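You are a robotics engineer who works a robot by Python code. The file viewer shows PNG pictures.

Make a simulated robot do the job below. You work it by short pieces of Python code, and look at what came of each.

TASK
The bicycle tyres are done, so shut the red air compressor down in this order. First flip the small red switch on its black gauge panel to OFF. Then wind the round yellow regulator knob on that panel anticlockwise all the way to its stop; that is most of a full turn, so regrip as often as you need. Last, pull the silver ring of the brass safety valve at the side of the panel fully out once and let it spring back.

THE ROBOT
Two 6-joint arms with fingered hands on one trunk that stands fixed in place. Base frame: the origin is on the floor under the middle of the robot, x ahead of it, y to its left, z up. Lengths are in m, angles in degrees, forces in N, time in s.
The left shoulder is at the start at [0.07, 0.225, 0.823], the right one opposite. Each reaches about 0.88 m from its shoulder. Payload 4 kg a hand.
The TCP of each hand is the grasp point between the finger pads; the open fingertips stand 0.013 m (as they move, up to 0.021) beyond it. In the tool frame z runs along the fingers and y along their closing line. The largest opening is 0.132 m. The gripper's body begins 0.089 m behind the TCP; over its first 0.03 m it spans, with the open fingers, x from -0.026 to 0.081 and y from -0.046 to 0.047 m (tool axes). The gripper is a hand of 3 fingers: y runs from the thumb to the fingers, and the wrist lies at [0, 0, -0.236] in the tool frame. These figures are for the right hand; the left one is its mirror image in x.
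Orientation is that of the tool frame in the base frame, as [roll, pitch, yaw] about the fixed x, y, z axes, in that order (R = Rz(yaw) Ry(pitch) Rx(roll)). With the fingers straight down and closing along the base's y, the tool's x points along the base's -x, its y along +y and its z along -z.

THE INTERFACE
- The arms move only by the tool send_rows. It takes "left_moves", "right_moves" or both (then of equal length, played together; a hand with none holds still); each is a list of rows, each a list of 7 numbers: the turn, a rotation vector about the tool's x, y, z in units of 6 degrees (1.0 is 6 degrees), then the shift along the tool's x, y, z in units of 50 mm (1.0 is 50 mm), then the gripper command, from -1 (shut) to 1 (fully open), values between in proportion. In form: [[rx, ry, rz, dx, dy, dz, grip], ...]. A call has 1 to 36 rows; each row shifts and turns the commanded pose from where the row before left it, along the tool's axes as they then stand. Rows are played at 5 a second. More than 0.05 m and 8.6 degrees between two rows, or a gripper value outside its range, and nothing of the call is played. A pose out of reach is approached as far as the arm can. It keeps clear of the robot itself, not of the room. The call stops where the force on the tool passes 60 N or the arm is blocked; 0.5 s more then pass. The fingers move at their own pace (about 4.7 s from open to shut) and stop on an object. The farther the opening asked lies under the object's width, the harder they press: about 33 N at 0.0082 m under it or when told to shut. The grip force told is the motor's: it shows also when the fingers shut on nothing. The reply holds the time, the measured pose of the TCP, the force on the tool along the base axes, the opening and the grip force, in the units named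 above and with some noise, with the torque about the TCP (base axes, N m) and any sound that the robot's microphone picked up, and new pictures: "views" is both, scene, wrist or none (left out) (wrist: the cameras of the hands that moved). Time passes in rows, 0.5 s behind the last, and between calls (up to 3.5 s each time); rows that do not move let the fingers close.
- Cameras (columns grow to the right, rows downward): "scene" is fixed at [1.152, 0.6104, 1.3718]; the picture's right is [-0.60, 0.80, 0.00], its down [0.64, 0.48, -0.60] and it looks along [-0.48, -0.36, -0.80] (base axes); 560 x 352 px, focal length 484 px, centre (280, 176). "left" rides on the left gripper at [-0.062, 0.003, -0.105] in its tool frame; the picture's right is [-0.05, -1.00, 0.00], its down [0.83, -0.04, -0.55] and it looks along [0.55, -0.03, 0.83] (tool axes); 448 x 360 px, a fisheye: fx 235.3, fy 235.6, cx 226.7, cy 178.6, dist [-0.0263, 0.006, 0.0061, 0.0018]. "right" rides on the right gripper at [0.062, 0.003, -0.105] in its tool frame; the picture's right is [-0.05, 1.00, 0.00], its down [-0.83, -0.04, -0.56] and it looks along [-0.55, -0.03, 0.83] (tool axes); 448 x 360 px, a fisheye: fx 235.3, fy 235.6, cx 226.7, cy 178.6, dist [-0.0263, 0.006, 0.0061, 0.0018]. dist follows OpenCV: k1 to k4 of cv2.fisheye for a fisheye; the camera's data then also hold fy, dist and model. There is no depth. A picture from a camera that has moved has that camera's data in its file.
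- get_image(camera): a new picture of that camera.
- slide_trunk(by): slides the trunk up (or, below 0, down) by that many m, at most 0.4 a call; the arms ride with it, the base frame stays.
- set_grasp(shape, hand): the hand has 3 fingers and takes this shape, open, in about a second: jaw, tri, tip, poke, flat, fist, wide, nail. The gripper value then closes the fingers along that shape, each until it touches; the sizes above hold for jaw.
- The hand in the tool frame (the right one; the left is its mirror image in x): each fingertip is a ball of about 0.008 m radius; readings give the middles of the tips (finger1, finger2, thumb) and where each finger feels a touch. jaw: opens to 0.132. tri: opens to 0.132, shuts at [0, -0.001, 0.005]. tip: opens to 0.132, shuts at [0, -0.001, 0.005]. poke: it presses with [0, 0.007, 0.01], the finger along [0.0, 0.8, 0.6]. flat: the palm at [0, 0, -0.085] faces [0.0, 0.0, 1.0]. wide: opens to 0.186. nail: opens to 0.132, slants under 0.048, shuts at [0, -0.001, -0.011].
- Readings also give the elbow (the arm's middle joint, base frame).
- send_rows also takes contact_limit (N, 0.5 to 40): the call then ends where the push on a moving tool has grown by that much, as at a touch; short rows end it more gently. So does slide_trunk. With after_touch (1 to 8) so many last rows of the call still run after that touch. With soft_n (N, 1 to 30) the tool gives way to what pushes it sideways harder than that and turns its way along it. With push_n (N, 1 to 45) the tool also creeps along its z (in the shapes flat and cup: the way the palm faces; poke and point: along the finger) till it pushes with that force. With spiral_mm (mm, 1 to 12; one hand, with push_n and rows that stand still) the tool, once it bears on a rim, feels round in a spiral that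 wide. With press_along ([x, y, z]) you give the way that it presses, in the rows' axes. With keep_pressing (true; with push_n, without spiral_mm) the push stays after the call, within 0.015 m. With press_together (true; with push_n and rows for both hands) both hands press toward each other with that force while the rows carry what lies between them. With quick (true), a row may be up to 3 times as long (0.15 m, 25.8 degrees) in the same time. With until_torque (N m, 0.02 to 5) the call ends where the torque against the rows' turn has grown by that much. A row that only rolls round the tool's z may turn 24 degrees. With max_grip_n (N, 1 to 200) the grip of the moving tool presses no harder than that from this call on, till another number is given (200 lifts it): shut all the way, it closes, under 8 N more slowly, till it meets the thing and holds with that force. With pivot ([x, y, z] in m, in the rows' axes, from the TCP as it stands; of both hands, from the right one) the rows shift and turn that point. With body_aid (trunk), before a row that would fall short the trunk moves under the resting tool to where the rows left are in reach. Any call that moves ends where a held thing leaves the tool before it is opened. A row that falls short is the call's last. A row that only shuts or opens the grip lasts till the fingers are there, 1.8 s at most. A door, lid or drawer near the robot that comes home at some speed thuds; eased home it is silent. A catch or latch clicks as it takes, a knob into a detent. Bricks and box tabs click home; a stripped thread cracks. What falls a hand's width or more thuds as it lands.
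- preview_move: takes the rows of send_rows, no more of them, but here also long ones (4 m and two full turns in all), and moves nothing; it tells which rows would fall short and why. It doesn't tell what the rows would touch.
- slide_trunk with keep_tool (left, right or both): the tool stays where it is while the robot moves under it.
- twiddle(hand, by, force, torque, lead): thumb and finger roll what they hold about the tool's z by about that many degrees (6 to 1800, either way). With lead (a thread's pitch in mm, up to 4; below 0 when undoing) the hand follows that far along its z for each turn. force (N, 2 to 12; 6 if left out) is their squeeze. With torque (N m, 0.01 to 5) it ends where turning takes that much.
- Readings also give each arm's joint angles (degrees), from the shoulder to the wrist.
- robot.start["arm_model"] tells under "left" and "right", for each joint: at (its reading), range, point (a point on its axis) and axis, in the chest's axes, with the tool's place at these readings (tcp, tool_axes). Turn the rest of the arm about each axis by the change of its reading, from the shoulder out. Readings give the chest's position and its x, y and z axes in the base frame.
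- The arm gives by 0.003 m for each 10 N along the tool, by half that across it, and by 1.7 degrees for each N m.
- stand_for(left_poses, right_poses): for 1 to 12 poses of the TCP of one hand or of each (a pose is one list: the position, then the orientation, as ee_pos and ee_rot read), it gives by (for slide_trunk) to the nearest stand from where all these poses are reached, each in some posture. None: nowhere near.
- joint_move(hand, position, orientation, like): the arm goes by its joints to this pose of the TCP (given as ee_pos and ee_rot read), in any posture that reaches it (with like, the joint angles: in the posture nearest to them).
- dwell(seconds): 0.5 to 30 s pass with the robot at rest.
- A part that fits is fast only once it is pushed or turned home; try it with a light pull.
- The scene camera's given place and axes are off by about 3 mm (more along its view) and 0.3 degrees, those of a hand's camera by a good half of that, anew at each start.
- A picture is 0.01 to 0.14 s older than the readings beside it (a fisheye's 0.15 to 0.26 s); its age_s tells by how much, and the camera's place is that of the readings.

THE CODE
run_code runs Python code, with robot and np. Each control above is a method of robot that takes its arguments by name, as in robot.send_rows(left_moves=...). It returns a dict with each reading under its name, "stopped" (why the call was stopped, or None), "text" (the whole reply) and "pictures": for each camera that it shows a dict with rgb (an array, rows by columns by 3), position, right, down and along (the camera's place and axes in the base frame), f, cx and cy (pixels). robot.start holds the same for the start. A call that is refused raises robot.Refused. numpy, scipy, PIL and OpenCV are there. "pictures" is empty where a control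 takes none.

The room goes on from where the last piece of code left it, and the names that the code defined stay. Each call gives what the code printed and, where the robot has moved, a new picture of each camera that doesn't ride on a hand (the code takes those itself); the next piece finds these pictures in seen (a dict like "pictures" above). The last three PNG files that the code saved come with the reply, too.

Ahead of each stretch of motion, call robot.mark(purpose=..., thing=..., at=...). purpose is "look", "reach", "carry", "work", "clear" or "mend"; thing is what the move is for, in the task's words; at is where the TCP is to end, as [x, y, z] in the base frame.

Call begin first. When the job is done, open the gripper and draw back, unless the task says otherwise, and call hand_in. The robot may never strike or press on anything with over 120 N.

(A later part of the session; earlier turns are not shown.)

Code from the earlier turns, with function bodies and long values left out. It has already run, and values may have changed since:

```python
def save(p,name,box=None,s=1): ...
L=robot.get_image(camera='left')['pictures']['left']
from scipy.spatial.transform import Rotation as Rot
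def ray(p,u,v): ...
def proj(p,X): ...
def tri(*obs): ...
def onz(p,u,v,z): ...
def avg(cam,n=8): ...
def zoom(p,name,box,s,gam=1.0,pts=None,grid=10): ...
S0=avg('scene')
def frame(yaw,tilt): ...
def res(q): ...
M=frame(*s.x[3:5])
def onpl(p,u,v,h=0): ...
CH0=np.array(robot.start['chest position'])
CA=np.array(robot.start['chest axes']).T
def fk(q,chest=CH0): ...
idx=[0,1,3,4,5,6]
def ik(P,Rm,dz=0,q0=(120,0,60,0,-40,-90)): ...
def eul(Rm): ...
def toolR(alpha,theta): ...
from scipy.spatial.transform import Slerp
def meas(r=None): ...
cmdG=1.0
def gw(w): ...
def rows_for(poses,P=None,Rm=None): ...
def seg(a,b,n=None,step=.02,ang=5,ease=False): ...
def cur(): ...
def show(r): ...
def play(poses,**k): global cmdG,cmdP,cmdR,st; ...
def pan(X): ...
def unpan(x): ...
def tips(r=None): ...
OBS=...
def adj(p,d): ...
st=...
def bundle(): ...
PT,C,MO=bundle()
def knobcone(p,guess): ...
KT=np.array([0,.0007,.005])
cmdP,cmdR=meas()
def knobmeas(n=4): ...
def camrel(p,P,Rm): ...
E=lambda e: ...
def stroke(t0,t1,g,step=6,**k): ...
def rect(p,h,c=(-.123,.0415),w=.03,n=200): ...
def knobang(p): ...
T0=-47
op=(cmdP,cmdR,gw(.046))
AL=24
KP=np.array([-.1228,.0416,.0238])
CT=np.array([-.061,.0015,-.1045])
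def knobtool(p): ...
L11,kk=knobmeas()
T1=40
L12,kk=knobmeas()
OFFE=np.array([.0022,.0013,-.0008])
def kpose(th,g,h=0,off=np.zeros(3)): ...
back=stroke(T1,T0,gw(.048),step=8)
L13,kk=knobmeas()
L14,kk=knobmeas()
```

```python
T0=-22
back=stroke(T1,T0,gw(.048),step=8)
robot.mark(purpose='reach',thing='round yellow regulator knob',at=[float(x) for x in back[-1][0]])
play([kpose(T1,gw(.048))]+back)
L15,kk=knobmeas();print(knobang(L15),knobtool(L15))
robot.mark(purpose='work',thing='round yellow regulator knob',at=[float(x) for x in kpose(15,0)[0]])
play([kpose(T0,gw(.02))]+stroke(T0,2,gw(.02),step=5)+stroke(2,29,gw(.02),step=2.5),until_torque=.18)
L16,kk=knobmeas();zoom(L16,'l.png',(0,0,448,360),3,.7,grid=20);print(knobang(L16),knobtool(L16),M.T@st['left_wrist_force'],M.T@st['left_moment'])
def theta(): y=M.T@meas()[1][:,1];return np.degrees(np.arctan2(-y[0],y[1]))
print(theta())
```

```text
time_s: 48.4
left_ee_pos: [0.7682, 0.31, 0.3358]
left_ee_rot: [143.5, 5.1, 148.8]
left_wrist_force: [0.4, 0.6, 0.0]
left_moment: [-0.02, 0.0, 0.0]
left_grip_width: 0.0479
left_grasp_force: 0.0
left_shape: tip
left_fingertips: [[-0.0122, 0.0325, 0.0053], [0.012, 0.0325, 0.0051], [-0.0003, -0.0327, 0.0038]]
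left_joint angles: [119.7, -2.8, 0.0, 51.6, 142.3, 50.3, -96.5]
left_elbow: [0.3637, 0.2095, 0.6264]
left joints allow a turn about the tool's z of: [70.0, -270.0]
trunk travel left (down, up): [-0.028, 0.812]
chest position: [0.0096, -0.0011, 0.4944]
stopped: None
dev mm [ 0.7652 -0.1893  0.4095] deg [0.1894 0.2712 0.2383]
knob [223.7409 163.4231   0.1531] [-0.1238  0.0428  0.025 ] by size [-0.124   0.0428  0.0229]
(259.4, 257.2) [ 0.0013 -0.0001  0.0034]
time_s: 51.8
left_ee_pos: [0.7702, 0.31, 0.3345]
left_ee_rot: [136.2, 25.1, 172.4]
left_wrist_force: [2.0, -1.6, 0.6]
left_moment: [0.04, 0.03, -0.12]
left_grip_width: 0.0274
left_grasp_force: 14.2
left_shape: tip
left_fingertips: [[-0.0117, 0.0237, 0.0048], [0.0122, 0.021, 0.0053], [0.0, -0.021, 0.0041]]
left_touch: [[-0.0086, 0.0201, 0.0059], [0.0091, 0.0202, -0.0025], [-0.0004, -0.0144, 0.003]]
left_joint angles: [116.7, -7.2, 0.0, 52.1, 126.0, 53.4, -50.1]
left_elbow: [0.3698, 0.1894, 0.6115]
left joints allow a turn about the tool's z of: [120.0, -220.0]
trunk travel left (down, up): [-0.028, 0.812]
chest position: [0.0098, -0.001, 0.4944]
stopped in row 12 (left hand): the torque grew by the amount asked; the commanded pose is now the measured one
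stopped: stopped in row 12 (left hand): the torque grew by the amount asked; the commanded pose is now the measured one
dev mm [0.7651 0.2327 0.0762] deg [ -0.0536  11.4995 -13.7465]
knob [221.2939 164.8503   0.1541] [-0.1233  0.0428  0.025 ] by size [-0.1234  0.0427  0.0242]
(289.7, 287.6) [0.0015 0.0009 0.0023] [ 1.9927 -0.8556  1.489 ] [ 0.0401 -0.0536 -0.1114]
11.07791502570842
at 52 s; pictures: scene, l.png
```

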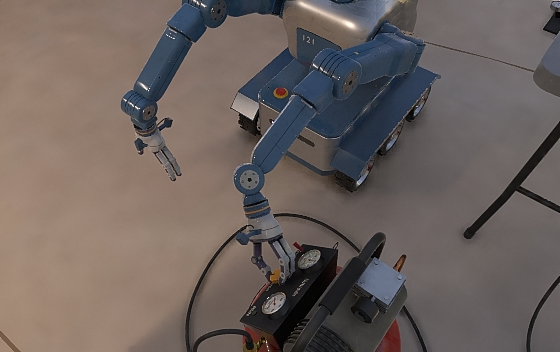

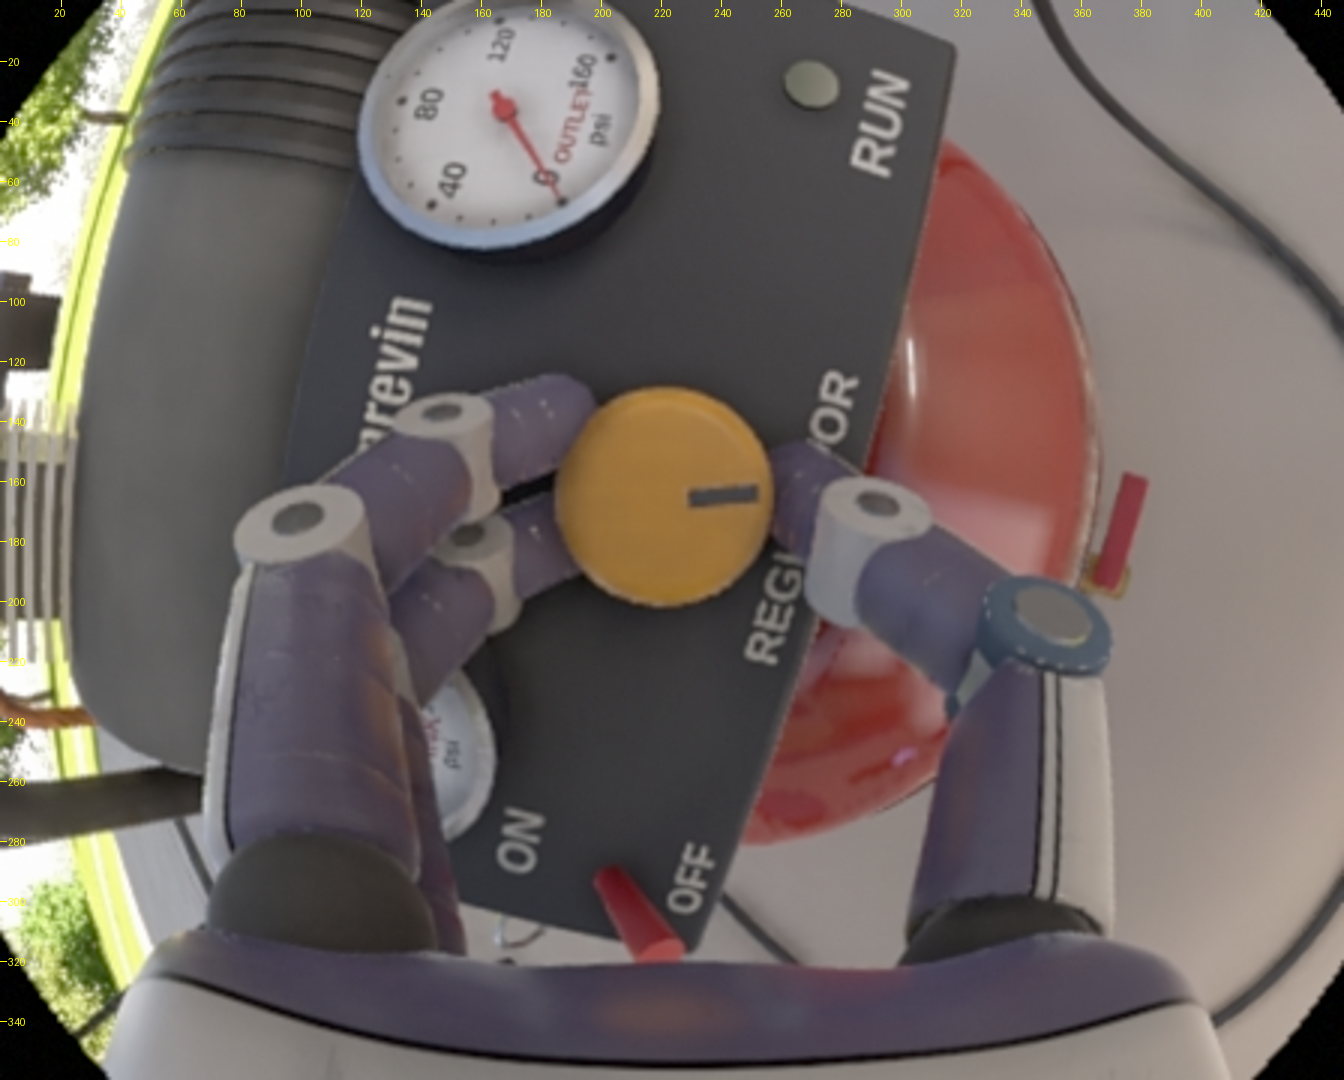

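```python
o1=(cmdP,cmdR,gw(.05))
o2=(cmdP+M[:,2]*.028-M[:,0]*.004,cmdR,gw(.05))
o3=(cmdP+M[:,2]*.050-M[:,0]*.03,toolR(28,8),gw(.05))
robot.mark(purpose='clear',thing='round yellow regulator knob',at=[float(x) for x in o3[0]])
play([o1]+seg(o1,o2,n=3)+seg(o2,o3,n=2))
L17,kk=knobmeas();zoom(L17,'l.png',(0,0,448,360),3,.7,grid=20);print(knobang(L17))
def ony(p,u,v,y):
    o,d=ray(p,u,v);return o+d*(y-o[1])/d[1]
print('handle foot',tri((C['L1'],218,112),(C['L2'],207,166)))
print('sleeve end',tri((C['L2'],29,73),(S0,359,262)))
for uv in [(218,112),(150,112),(90,112),(60,95),(45,50)]: print(ony(C['L1'],*uv,.465))
print('fender',tri((S0,358,180),(L,310,126)))
def ringR(pitch): return Rot.from_euler('z',.2,degrees=True).as_matrix()@Rot.from_euler('y',-(90-pitch),degrees=True).as_matrix()@np.diag([-1.,1,-1])
RG=PT['ring'].copy()
for pt in (0,15,25,35,45):
    Rr=ringR(pt);print(pt,[ik(RG-[.012,0,0]-Rr[:,2]*d,Rr,-.33,(110,20,100,40,20,0)) for d in (0,.07)])
```

```text
time_s: 54.9
left_ee_pos: [0.7389, 0.2777, 0.3741]
left_ee_rot: [135.2, 26.2, 167.7]
left_wrist_force: [0.3, -0.2, -0.2]
left_moment: [-0.06, -0.01, 0.05]
left_grip_width: 0.0503
left_grasp_force: 0.1
left_shape: tip
left_fingertips: [[-0.0118, 0.0322, 0.0058], [0.0118, 0.0327, 0.0049], [0.0, -0.0343, 0.0035]]
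left_joint angles: [129.2, -11.6, 0.0, 69.2, 125.4, 47.5, -46.0]
left_elbow: [0.3338, 0.1591, 0.6749]
left joints allow a turn about the tool's z of: [120.0, -220.0]
trunk travel left (down, up): [-0.028, 0.812]
chest position: [0.0096, -0.0011, 0.4944]
stopped: None
dev mm [-1.4452 -0.247   1.1124] deg [ 0.031  -0.1173  0.6683]
knob [230.469  122.4471   0.1098] [-0.1251  0.0427  0.025 ] by size [-0.1249  0.0427  0.0235]
(289.8, 289.2)
handle foot (array([0.6173, 0.4595, 0.2278]), [0.0012, 0.0012])
sleeve end (array([0.7092, 0.4696, 0.4961]), [0.0024, 0.0024])
[0.6193 0.465  0.2193]
[0.6093 0.465  0.37  ]
[0.6073 0.465  0.4466]
[0.6214 0.465  0.4775]
[0.6581 0.465  0.4955]
fender (array([0.2885, 0.263 , 0.1464]), [0.001, 0.001])
0 [(array([119.,  44., 117., -37.,  81.,  71.]), np.float64(0.0)), (array([125.,  68., 128., -52.,  74.,  54.]), np.float64(0.0))]
15 [(array([134.,  52., 122., -29.,  56.,  59.]), np.float64(0.0)), (array([149.,  90., 135., -22.,  50.,  16.]), np.float64(17.3))]
25 [(array([142.,  53., 123., -16.,  42.,  50.]), np.float64(0.0)), (array([162.,  90., 136.,  10.,  50.,  -7.]), np.float64(19.9))]
35 [(array([146.,  50., 121.,   2.,  30.,  39.]), np.float64(0.0)), (array([170.,  84., 132.,  36.,  48., -20.]), np.float64(10.4))]
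45 [(array([148.,  43., 116.,  28.,  19.,  21.]), np.float64(0.0)), (array([169.,  65., 127.,  58.,  37., -23.]), np.float64(0.0))]
at 55 s; pictures: scene, l.png
```

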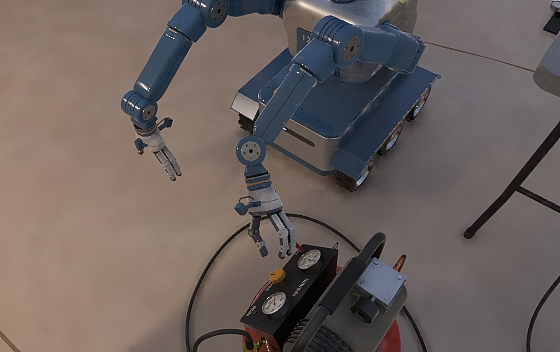

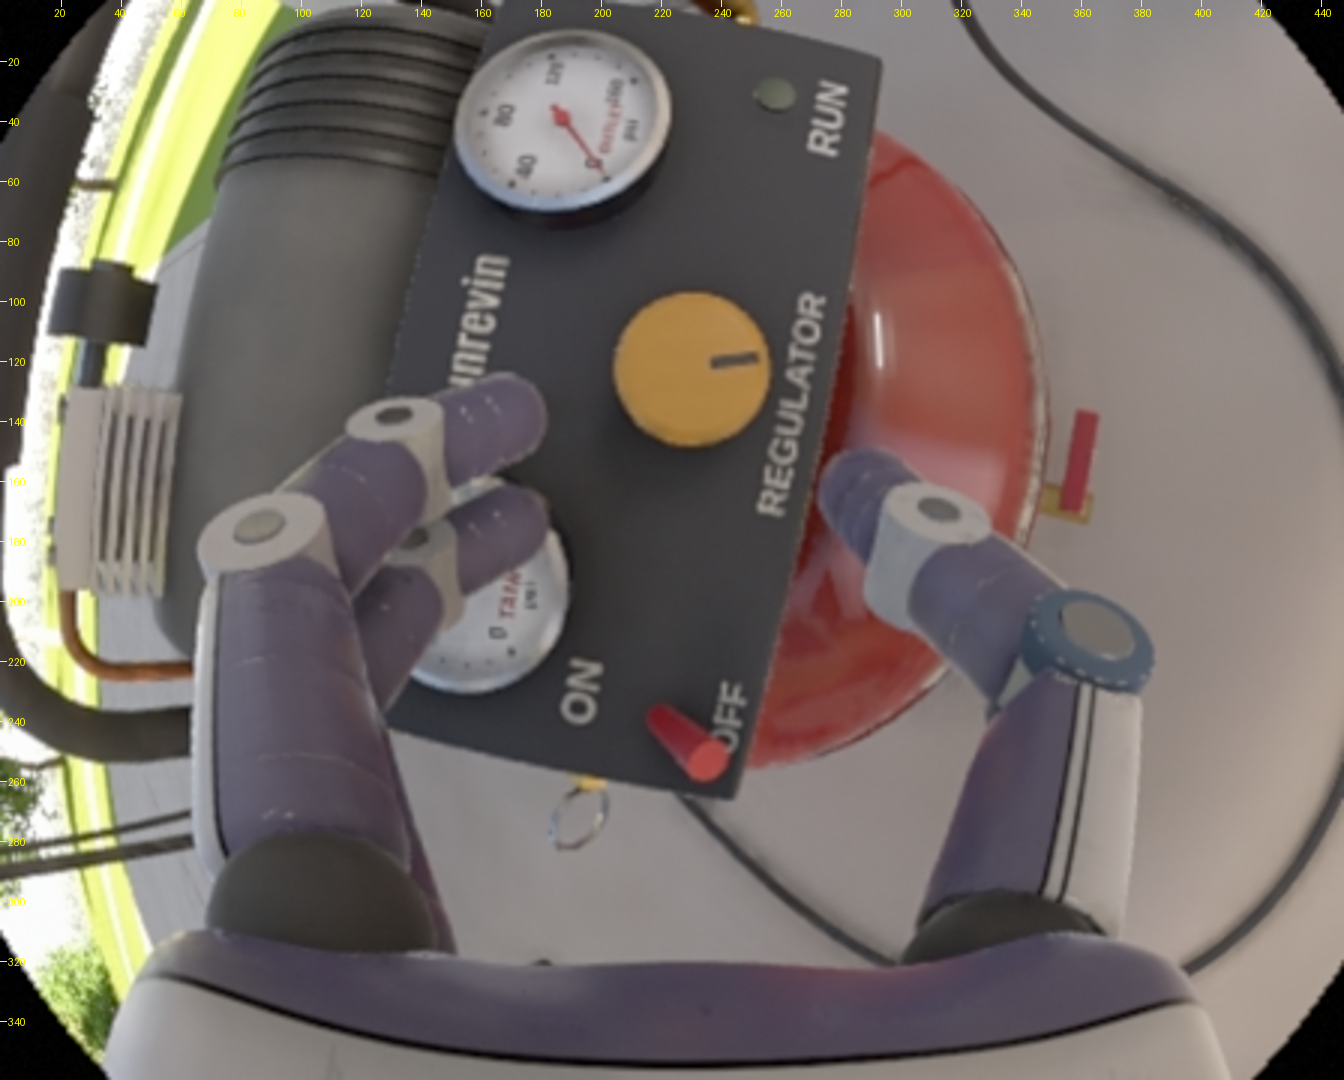

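```python
def ringR(pitch,yaw): return Rot.from_euler('z',yaw,degrees=True).as_matrix()@Rot.from_euler('y',-(90-pitch),degrees=True).as_matrix()@np.diag([-1.,1,-1])
print('table corner',onz(S0,535,80,.72),'leg',onz(S0,467,236,0.01))
def bez(P,R0_,R1_,g0,g1,n):
    sl=Slerp([0,1],Rot.from_matrix([R0_,R1_]));o=[]
    for i in range(1,n+1):
        s=i/n;s=min(1,.5*s+.5*(3*s*s-2*s**3))
        o.append(((1-s)**3*P[0]+3*s*(1-s)**2*P[1]+3*s*s*(1-s)*P[2]+s**3*P[3],sl(s).as_matrix(),g0+(g1-g0)*s))
    return o
for dz,pt,yw in [(-.33,20,12),(-.33,15,15),(-.15,22,6)]:
    Rr=ringR(pt,yw);pr=RG+np.array([-.045,-.006,.018])
    pth=bez([cmdP,np.array([.65,.28,.40]),np.array([.56,.33,.38]),pr],cmdR,Rr,cmdG,gw(.036),14)
    q=np.array(st['left_joint angles'])[idx];print(dz,pt,yw)
    for p,r,g in pth[1::2]:
        q,e=ik(p,r,dz,q);qq=np.zeros(7);qq[idx]=q;f=fk(qq,CH0+CA[:,2]*dz)[2];print(q,e,'elbow',f[3].round(2),'wrist',f[5].round(2),pan(p).round(3))
    if dz==-.33: print(robot.preview_move(left_moves=rows_for(pth))['text'])
```

```text
table corner [0.2718 0.5742 0.72  ] leg [0.1706 0.6204 0.01  ]
-0.33 20 12
[133. -11.  78. 121.  40. -38.] 0.0 elbow [0.32 0.16 0.69] wrist [0.59 0.14 0.53] [-0.178  0.047  0.081]
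[142. -10.  95. 106.  30. -18.] 0.0 elbow [0.28 0.17 0.72] wrist [0.54 0.17 0.53] [-0.216  0.056  0.08 ]
[149.  -7. 111.  72.  26.  19.] 0.0 elbow [0.25 0.19 0.75] wrist [0.47 0.2  0.52] [-0.257  0.064  0.07 ]
[152.   3. 124.  39.  35.  48.] 0.0 elbow [0.24 0.24 0.76] wrist [0.42 0.23 0.5 ] [-0.293  0.07   0.048]
[150.  19. 132.  20.  51.  55.] 0.0 elbow [0.24 0.33 0.74] wrist [0.37 0.27 0.46] [-0.319  0.07   0.02 ]
[145.  36. 134.   5.  61.  54.] 0.0 elbow [0.24 0.41 0.69] wrist [0.35 0.3  0.41] [-0.332  0.065 -0.01 ]
[140.  45. 133.  -6.  65.  55.] 0.0 elbow [0.23 0.45 0.65] wrist [0.34 0.32 0.38] [-0.335  0.059 -0.034]
every row is in reach
left fingertips at the last pose, as now bent (base frame): [[0.557, 0.394, 0.307], [0.549, 0.393, 0.285], [0.566, 0.328, 0.296]]
-0.33 15 15
[133. -11.  79. 120.  40. -37.] 0.0 elbow [0.32 0.16 0.69] wrist [0.59 0.15 0.52] [-0.178  0.047  0.081]
[142. -11.  96. 103.  30. -14.] 0.0 elbow [0.28 0.16 0.72] wrist [0.53 0.16 0.52] [-0.216  0.056  0.08 ]
[148.  -8. 112.  68.  28.  25.] 0.0 elbow [0.26 0.18 0.75] wrist [0.47 0.19 0.51] [-0.257  0.064  0.07 ]
[150.   1. 125.  37.  40.  54.] 0.0 elbow [0.25 0.23 0.76] wrist [0.41 0.23 0.48] [-0.293  0.07   0.048]
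[147.  15. 133.  19.  57.  62.] 0.0 elbow [0.26 0.31 0.74] wrist [0.37 0.26 0.44] [-0.319  0.07   0.02 ]
[140.  30. 134.   5.  70.  62.] 0.0 elbow [0.27 0.39 0.69] wrist [0.35 0.29 0.39] [-0.332  0.065 -0.01 ]
[134.  37. 133.  -6.  76.  64.] 0.0 elbow [0.27 0.42 0.65] wrist [0.33 0.3  0.36] [-0.335  0.059 -0.034]
every row is in reach
left fingertips at the last pose, as now bent (base frame): [[0.554, 0.394, 0.308], [0.548, 0.392, 0.285], [0.568, 0.328, 0.297]]
-0.15 22 6
[112. -10.  74.  98.  37. -12.] 0.0 elbow [0.37 0.17 0.76] wrist [0.59 0.15 0.53] [-0.178  0.047  0.081]
[119.  -9.  91.  73.  33.  18.] 0.0 elbow [0.36 0.17 0.8 ] wrist [0.54 0.17 0.53] [-0.216  0.056  0.08 ]
[123.  -4. 106.  42.  39.  49.] 0.0 elbow [0.35 0.2  0.82] wrist [0.48 0.21 0.53] [-0.257  0.064  0.07 ]
[121.   6. 116.  20.  52.  66.] 0.0 elbow [0.36 0.26 0.81] wrist [0.42 0.25 0.5 ] [-0.293  0.07   0.048]
[116.  18. 119.   2.  65.  71.] 0.0 elbow [0.36 0.32 0.78] wrist [0.38 0.28 0.46] [-0.319  0.07   0.02 ]
[109.  26. 116. -11.  72.  75.] 0.0 elbow [0.35 0.37 0.74] wrist [0.35 0.32 0.42] [-0.332  0.065 -0.01 ]
[102.  29. 111. -19.  76.  80.] 0.0 elbow [0.35 0.38 0.7 ] wrist [0.34 0.34 0.39] [-0.335  0.059 -0.034]
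at 55 s; pictures: scene
```

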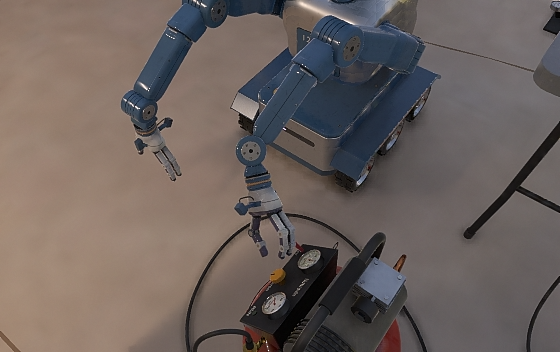

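```python
Rr=ringR(15,14);pr=RG+np.array([-.043,-.007,.014])
pth=bez([cmdP,np.array([.65,.28,.40]),np.array([.56,.33,.38]),pr],cmdR,Rr,cmdG,gw(.03),17)
robot.mark(purpose='reach',thing='silver ring of the brass safety valve',at=[float(x) for x in RG-[.013,0,0]])
play(pth)
L18=avg('left',6);zoom(L18,'l.png',(0,0,448,360),3,.7,grid=20)
circ=lambda c,r=.0147:[c+r*np.array([np.cos(t),0,np.sin(t)]) for t in np.arange(0,6.28,.4)]
zoom(L18,'l1.png',(170,60,290,200),8,.7,pts=circ(RG))
S18=avg('scene');zoom(S18,'s.png',(305,195,375,265),14,.7,pts=circ(RG)+tips())
```

```text
time_s: 58.8
left_ee_pos: [0.5565, 0.3577, 0.2917]
left_ee_rot: [-179.0, 75.2, -164.6]
left_wrist_force: [-0.3, 0.3, -0.7]
left_moment: [-0.01, -0.04, -0.01]
left_grip_width: 0.0267
left_grasp_force: 0.1
left_shape: tip
left_fingertips: [[-0.0129, 0.019, 0.0041], [0.0117, 0.0198, 0.0035], [0.0, -0.0191, 0.0019]]
left_joint angles: [133.6, 39.1, 0.0, 134.7, -8.1, 78.7, 63.0]
left_elbow: [0.2739, 0.4269, 0.6448]
left joints allow a turn about the tool's z of: [230.0, -100.0]
trunk travel left (down, up): [-0.028, 0.812]
chest position: [0.0096, -0.0011, 0.4944]
stopped: None
dev mm [-1.9806 -2.7396 -2.4772] deg [-0.198  -0.2587  0.4336]
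at 59 s; pictures: scene, l.png, l1.png, s.png
```

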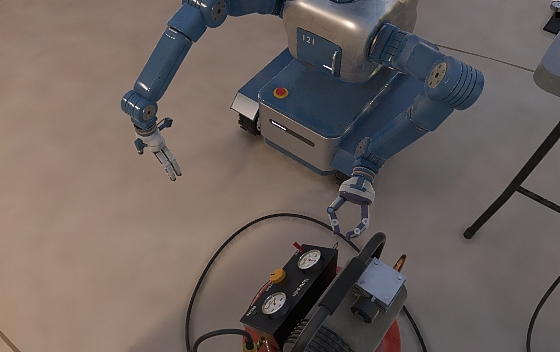

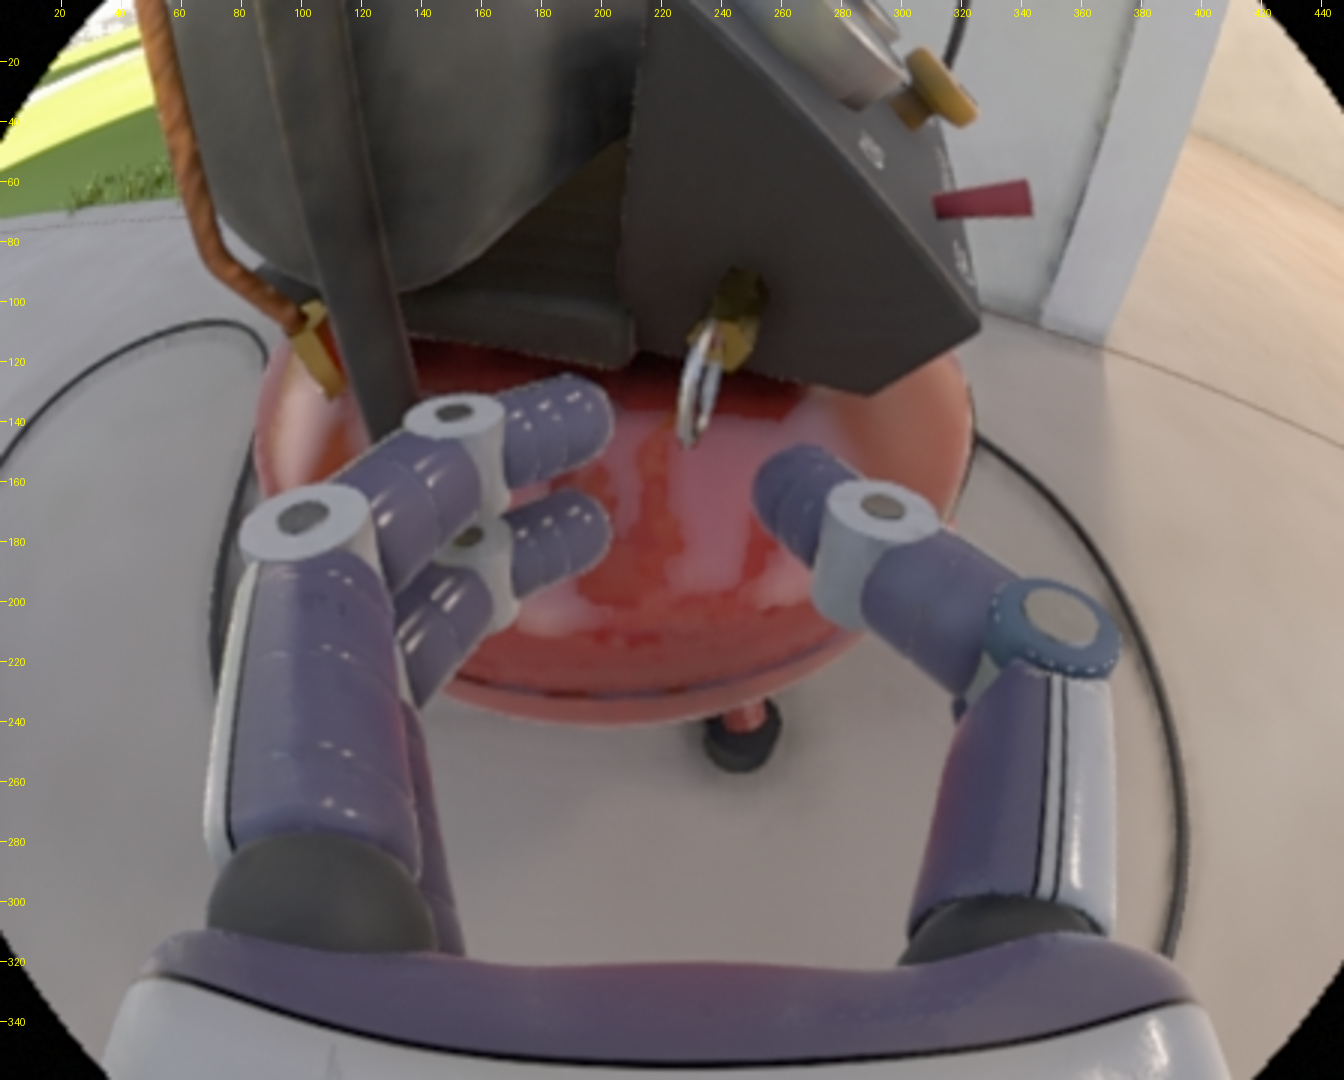

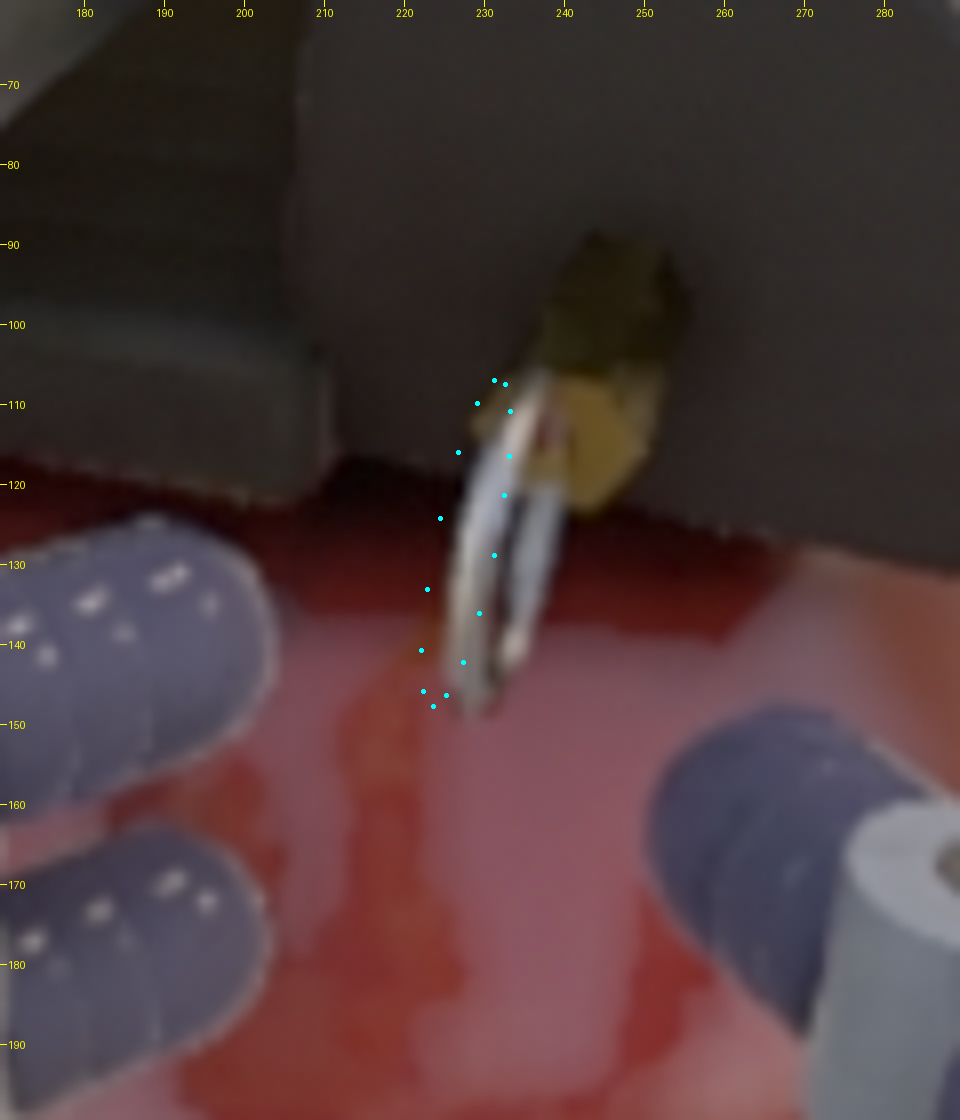

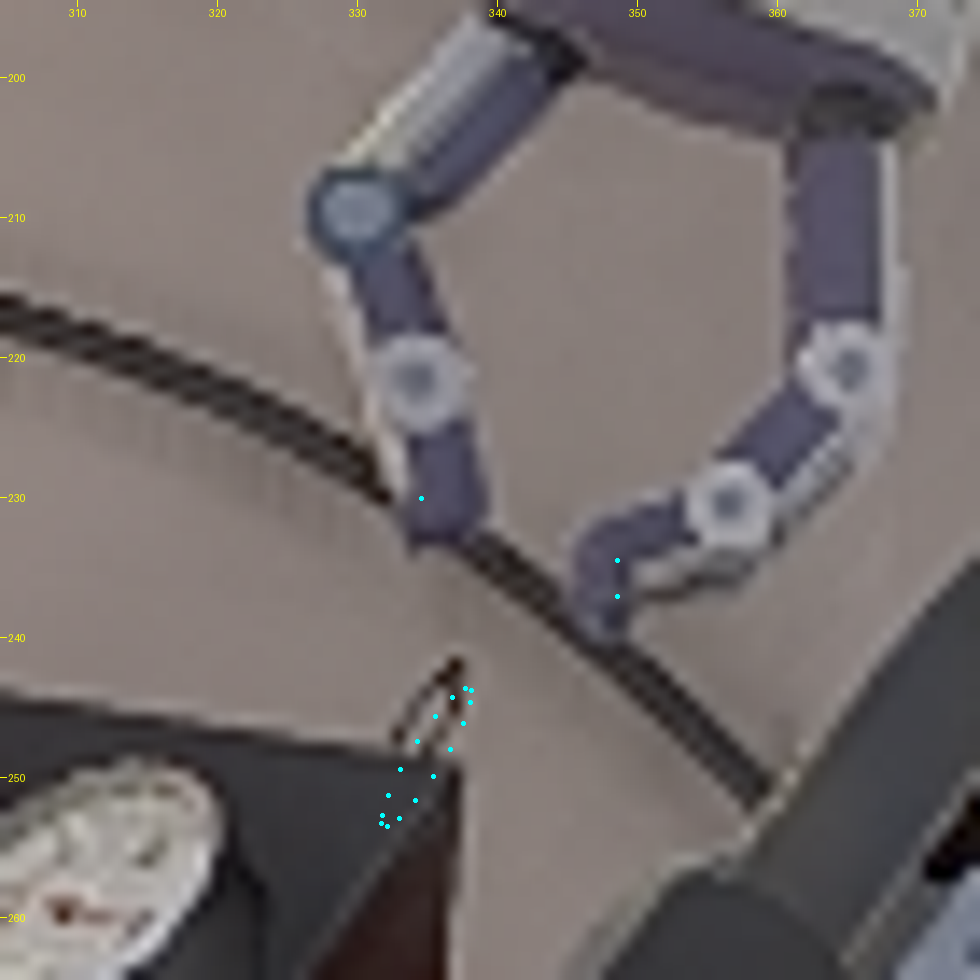

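```python
ob=[(C[c],*uv) for c,uv in OBS['ring'].items()]
print(tri(*ob,*[(L18,232.7,127)]*3,*[(C['S0'],334.4,247)]*2))
print(tri(*ob,*[(L18,232.7,127)]*6))
print(tri((L18,232.7,127),(C['S0'],334.4,247)))
print(camrel(L18,*meas())[0], 'tcp by cam',L18['position']-meas()[1]@CT,cmdP)
for n in ('corner','C','Oon','Ooff'): print(n,proj(L18,PT[n]))
RG2=tri(*ob,*[(L18,232.7,127)]*12,*[(C['S0'],334.4,247)]*3)[0];print(RG2)
zoom(L18,'l1.png',(200,30,340,160),8,.6,pts=circ(RG2)+[PT[n] for n in ('corner','Oon','Ooff')])
zoom(C['L4'],'l.png',(170,185,220,245),16,.7,pts=circ(RG2))
```

```text
(array([0.6018, 0.3659, 0.2813]), [0.001, 0.0007, 0.0006, 0.0005, 0.0009, 0.0006, 0.0017, 0.0017, 0.0017, 0.0012, 0.0012])
(array([0.602 , 0.3651, 0.2815]), [0.0016, 0.0012, 0.001, 0.001, 0.0013, 0.0009, 0.001, 0.001, 0.001, 0.001, 0.001, 0.001])
(array([0.6015, 0.3656, 0.2809]), [0.0013, 0.0013])
[-0.0604  0.002  -0.1066] tcp by cam [0.5542 0.3577 0.2916] [0.5585 0.3604 0.2942]
corner [323.7528 110.4578]
C [212.1602  -9.7049]
Oon [286.69    51.2397]
Ooff [319.5797  90.3771]
[0.6018 0.3652 0.2813]
at 59 s; pictures: l1.png, l.png
```

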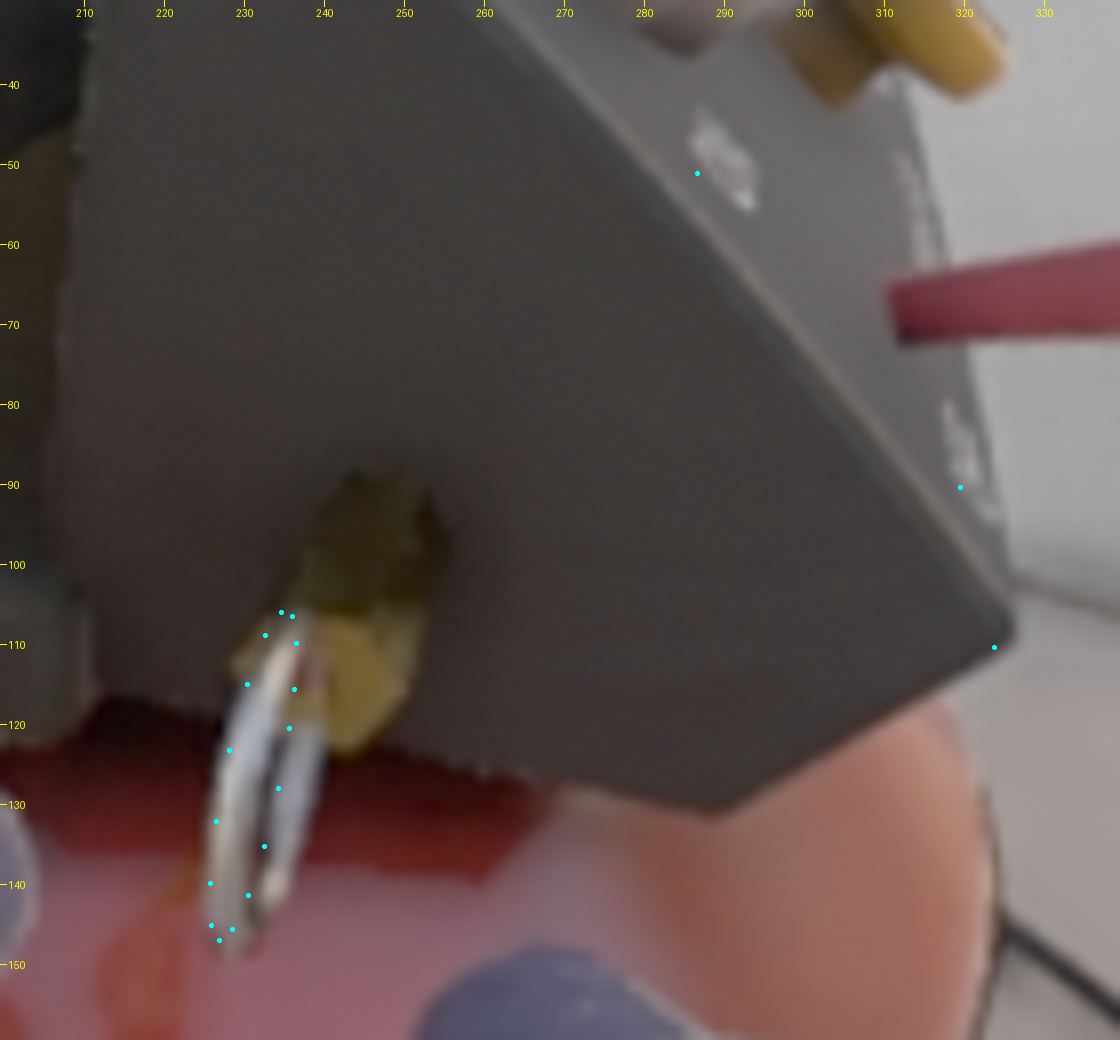

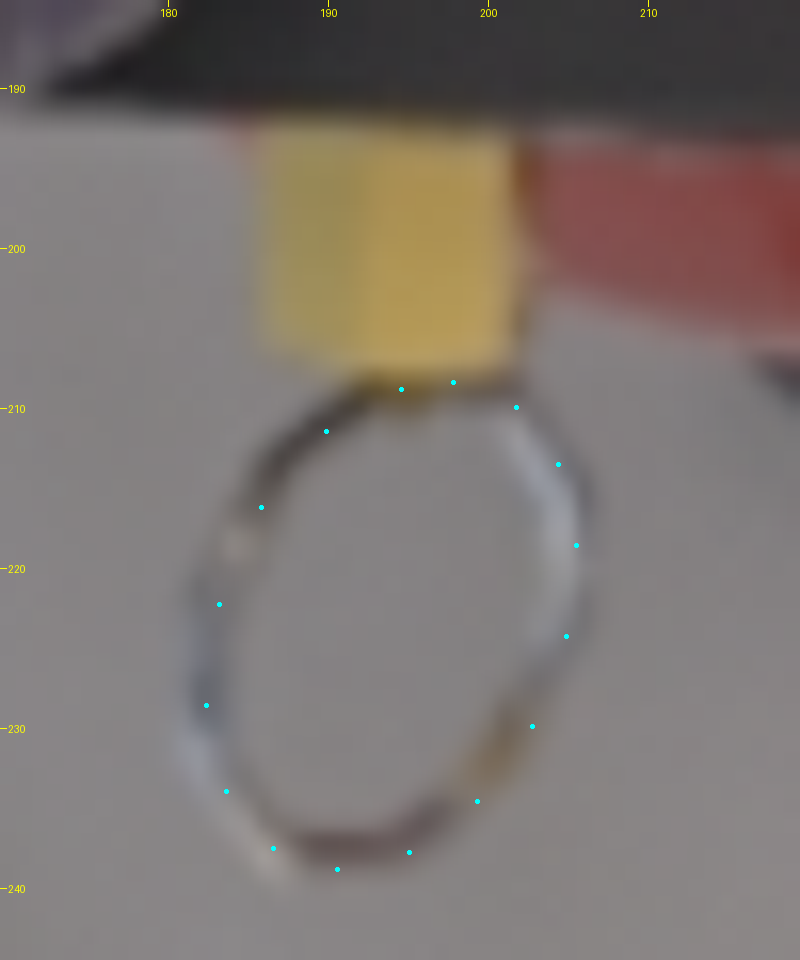

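```python
cmdP=np.array([.5552,.3577,.2917])
RC=np.array([.6018,.3638,.2812])
gp=RC-[.006,0,0]-Rr@np.array([0,-.001,.0045])
play(seg(cur(),(gp,Rr,gw(.024)),n=5,ease=True),contact_limit=6)
L19=avg('left',4);zoom(L19,'l.png',(160,90,300,220),7,.7,pts=circ(RC))
if not st['stopped']:
    play([(gp,Rr,-1.0)],max_grip_n=30)
    L20=avg('left',4);zoom(L20,'l1.png',(160,90,300,220),7,.7)
    print(tips())
    S20=avg('scene');zoom(S20,'s.png',(305,205,375,275),14,.7)
```

```text
time_s: 60.8
left_ee_pos: [0.5936, 0.3642, 0.282]
left_ee_rot: [-179.4, 75.1, -164.9]
left_wrist_force: [0.8, 0.5, -0.6]
left_moment: [-0.03, 0.02, -0.01]
left_grip_width: 0.0258
left_grasp_force: 0.0
left_shape: tip
left_fingertips: [[-0.0118, 0.0203, 0.0047], [0.012, 0.0203, 0.0044], [-0.0003, -0.0212, 0.0033]]
left_joint angles: [130.5, 31.9, 0.0, 127.0, -5.4, 74.4, 69.8]
left_elbow: [0.2945, 0.3973, 0.6511]
left joints allow a turn about the tool's z of: [240.0, -100.0]
trunk travel left (down, up): [-0.028, 0.812]
chest position: [0.0096, -0.001, 0.4944]
stopped: None
dev mm [ 2.2595  0.4813 -0.3647] deg [-0.1247 -0.1357  0.5203]
time_s: 62.3
left_ee_pos: [0.5949, 0.3652, 0.2832]
left_ee_rot: [-179.2, 75.1, -164.6]
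left_wrist_force: [1.8, 3.0, 0.0]
left_mean force: [0.03, 0.56, 0.01]
left_moment: [0.02, 0.02, 0.04]
left_grip_width: 0.0001
left_grasp_force: 30.2
left_shape: tip
left_fingertips: [[-0.0114, 0.004, 0.0036], [0.0118, 0.0062, 0.0053], [0.0004, -0.0021, 0.0025]]
left_touch: [-, [0.0116, 0.0005, 0.0041], [-0.0003, 0.0001, -0.0018]]
left_joint angles: [130.5, 32.0, 0.0, 126.9, -5.4, 74.3, 69.7]
left_elbow: [0.2948, 0.3979, 0.652]
left joints allow a turn about the tool's z of: [240.0, -100.0]
trunk travel left (down, up): [-0.028, 0.812]
chest position: [0.0097, -0.001, 0.4944]
stopped: None
dev mm [3.5595 1.4813 0.8353] deg [-0.1742 -0.1491  0.6271]
[array([0.6001, 0.3707, 0.2933]), array([0.5954, 0.3717, 0.2704]), array([0.5977, 0.3637, 0.2822])]
at 62 s; pictures: scene, l.png, l1.png, s.png
```

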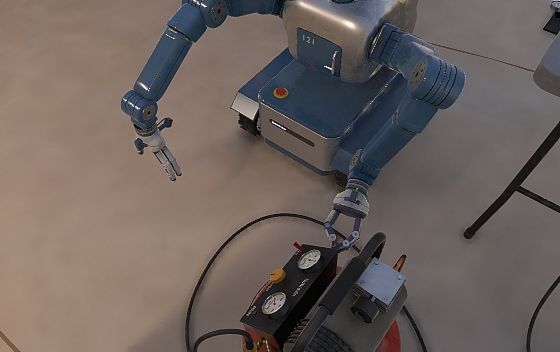

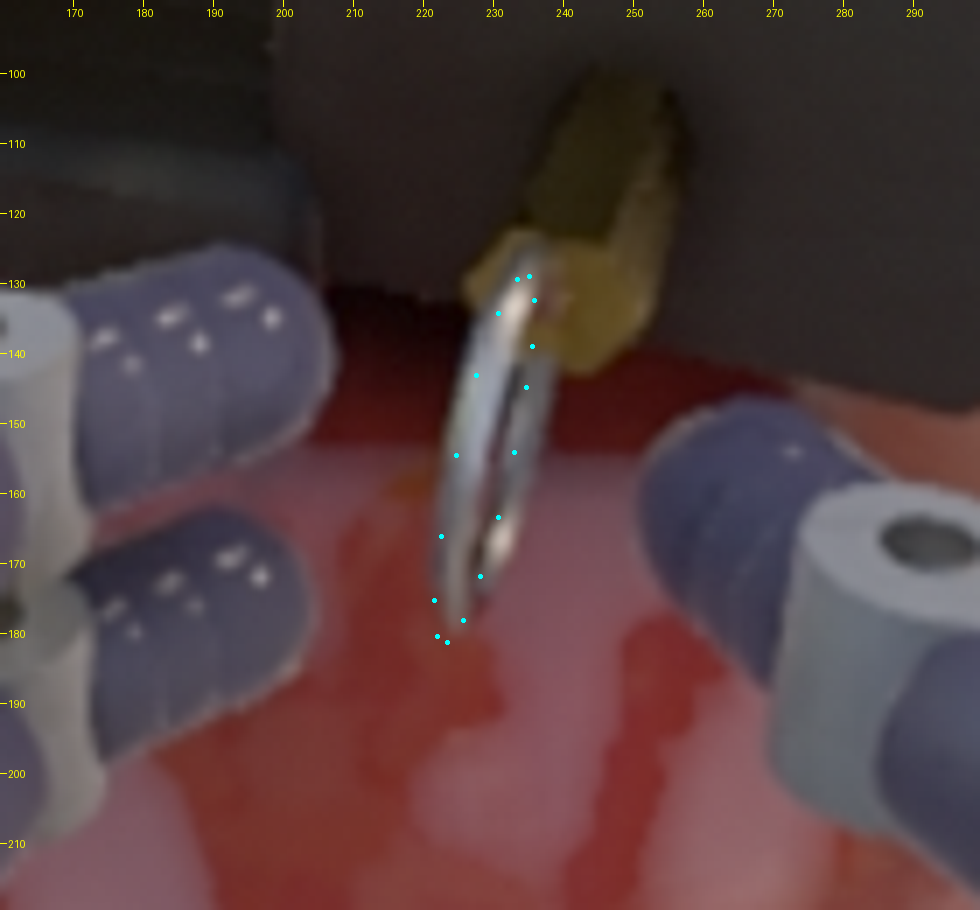

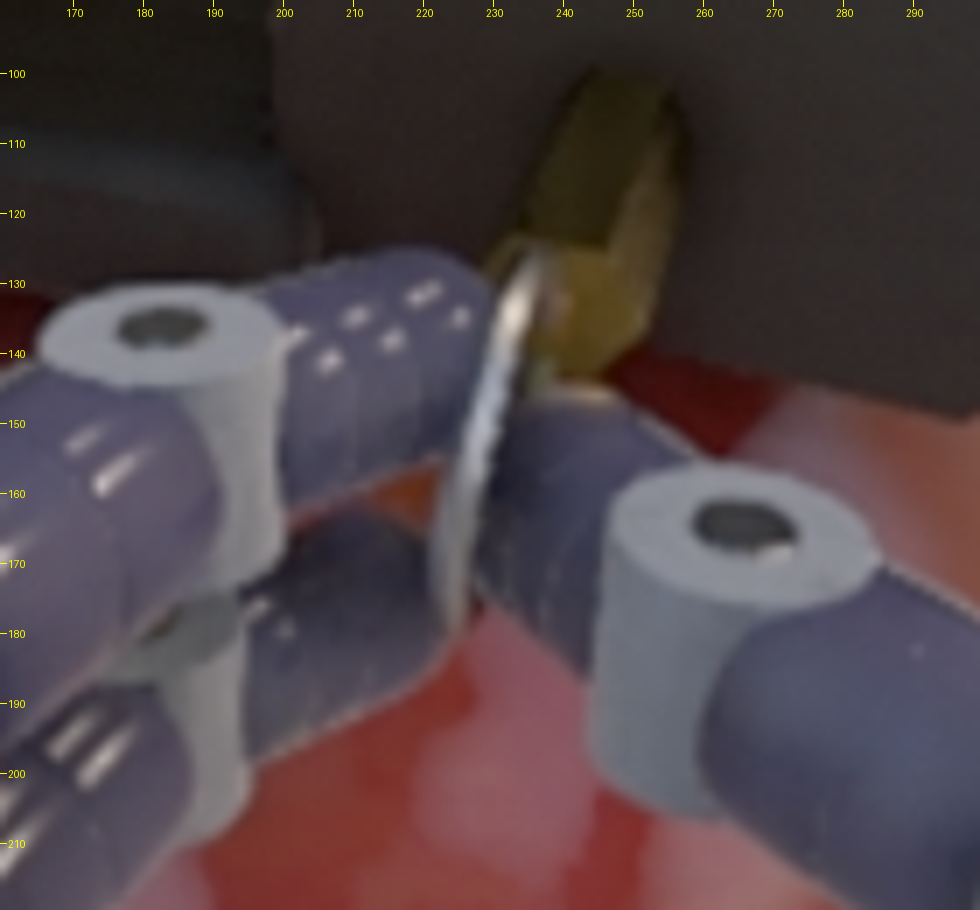

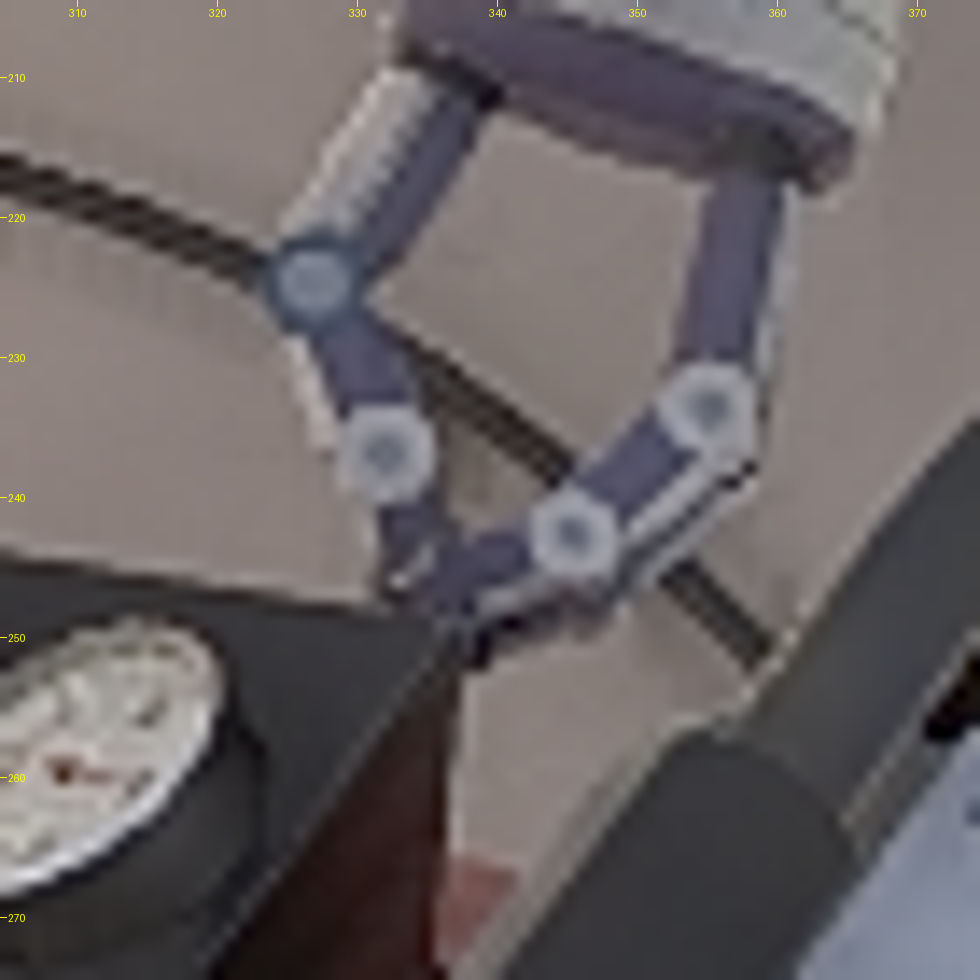

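```python
U=-M[:,0]
robot.mark(purpose='work',thing='silver ring of the brass safety valve',at=[float(x) for x in gp+U*.022])
play(seg(cur(),(gp+U*.014,Rr,-1.0),n=6),contact_limit=22)
L21=avg('left',4);zoom(L21,'l1.png',(160,70,300,210),7,.6)
S21=avg('scene');zoom(S21,'s.png',(295,205,375,275),13,.7)
print(L21['position']-L20['position'])
```

```text
time_s: 63.8
left_ee_pos: [0.5855, 0.3666, 0.2835]
left_ee_rot: [179.9, 75.2, -165.5]
left_wrist_force: [21.3, 1.2, 0.3]
left_moment: [0.05, 0.06, 0.17]
left_grip_width: 0.0001
left_grasp_force: 30.1
left_shape: tip
left_fingertips: [[-0.0116, 0.0015, 0.0035], [0.0119, 0.0043, 0.0032], [0.0, -0.0037, 0.0021]]
left_touch: [-, [0.0109, 0.0001, 0.0033], [-0.0002, -0.0023, -0.0031]]
left_joint angles: [131.1, 34.4, 0.0, 128.4, -6.6, 75.2, 67.6]
left_elbow: [0.2894, 0.4082, 0.6467]
left joints allow a turn about the tool's z of: [240.0, -100.0]
trunk travel left (down, up): [-0.028, 0.812]
chest position: [0.0101, -0.001, 0.4944]
stopped: None
dev mm [8.1593 2.9448 1.1353] deg [ 0.0742 -0.1875  0.5966]
[-0.0093  0.0022  0.0004]
at 65 s; pictures: scene, l1.png, s.png
```

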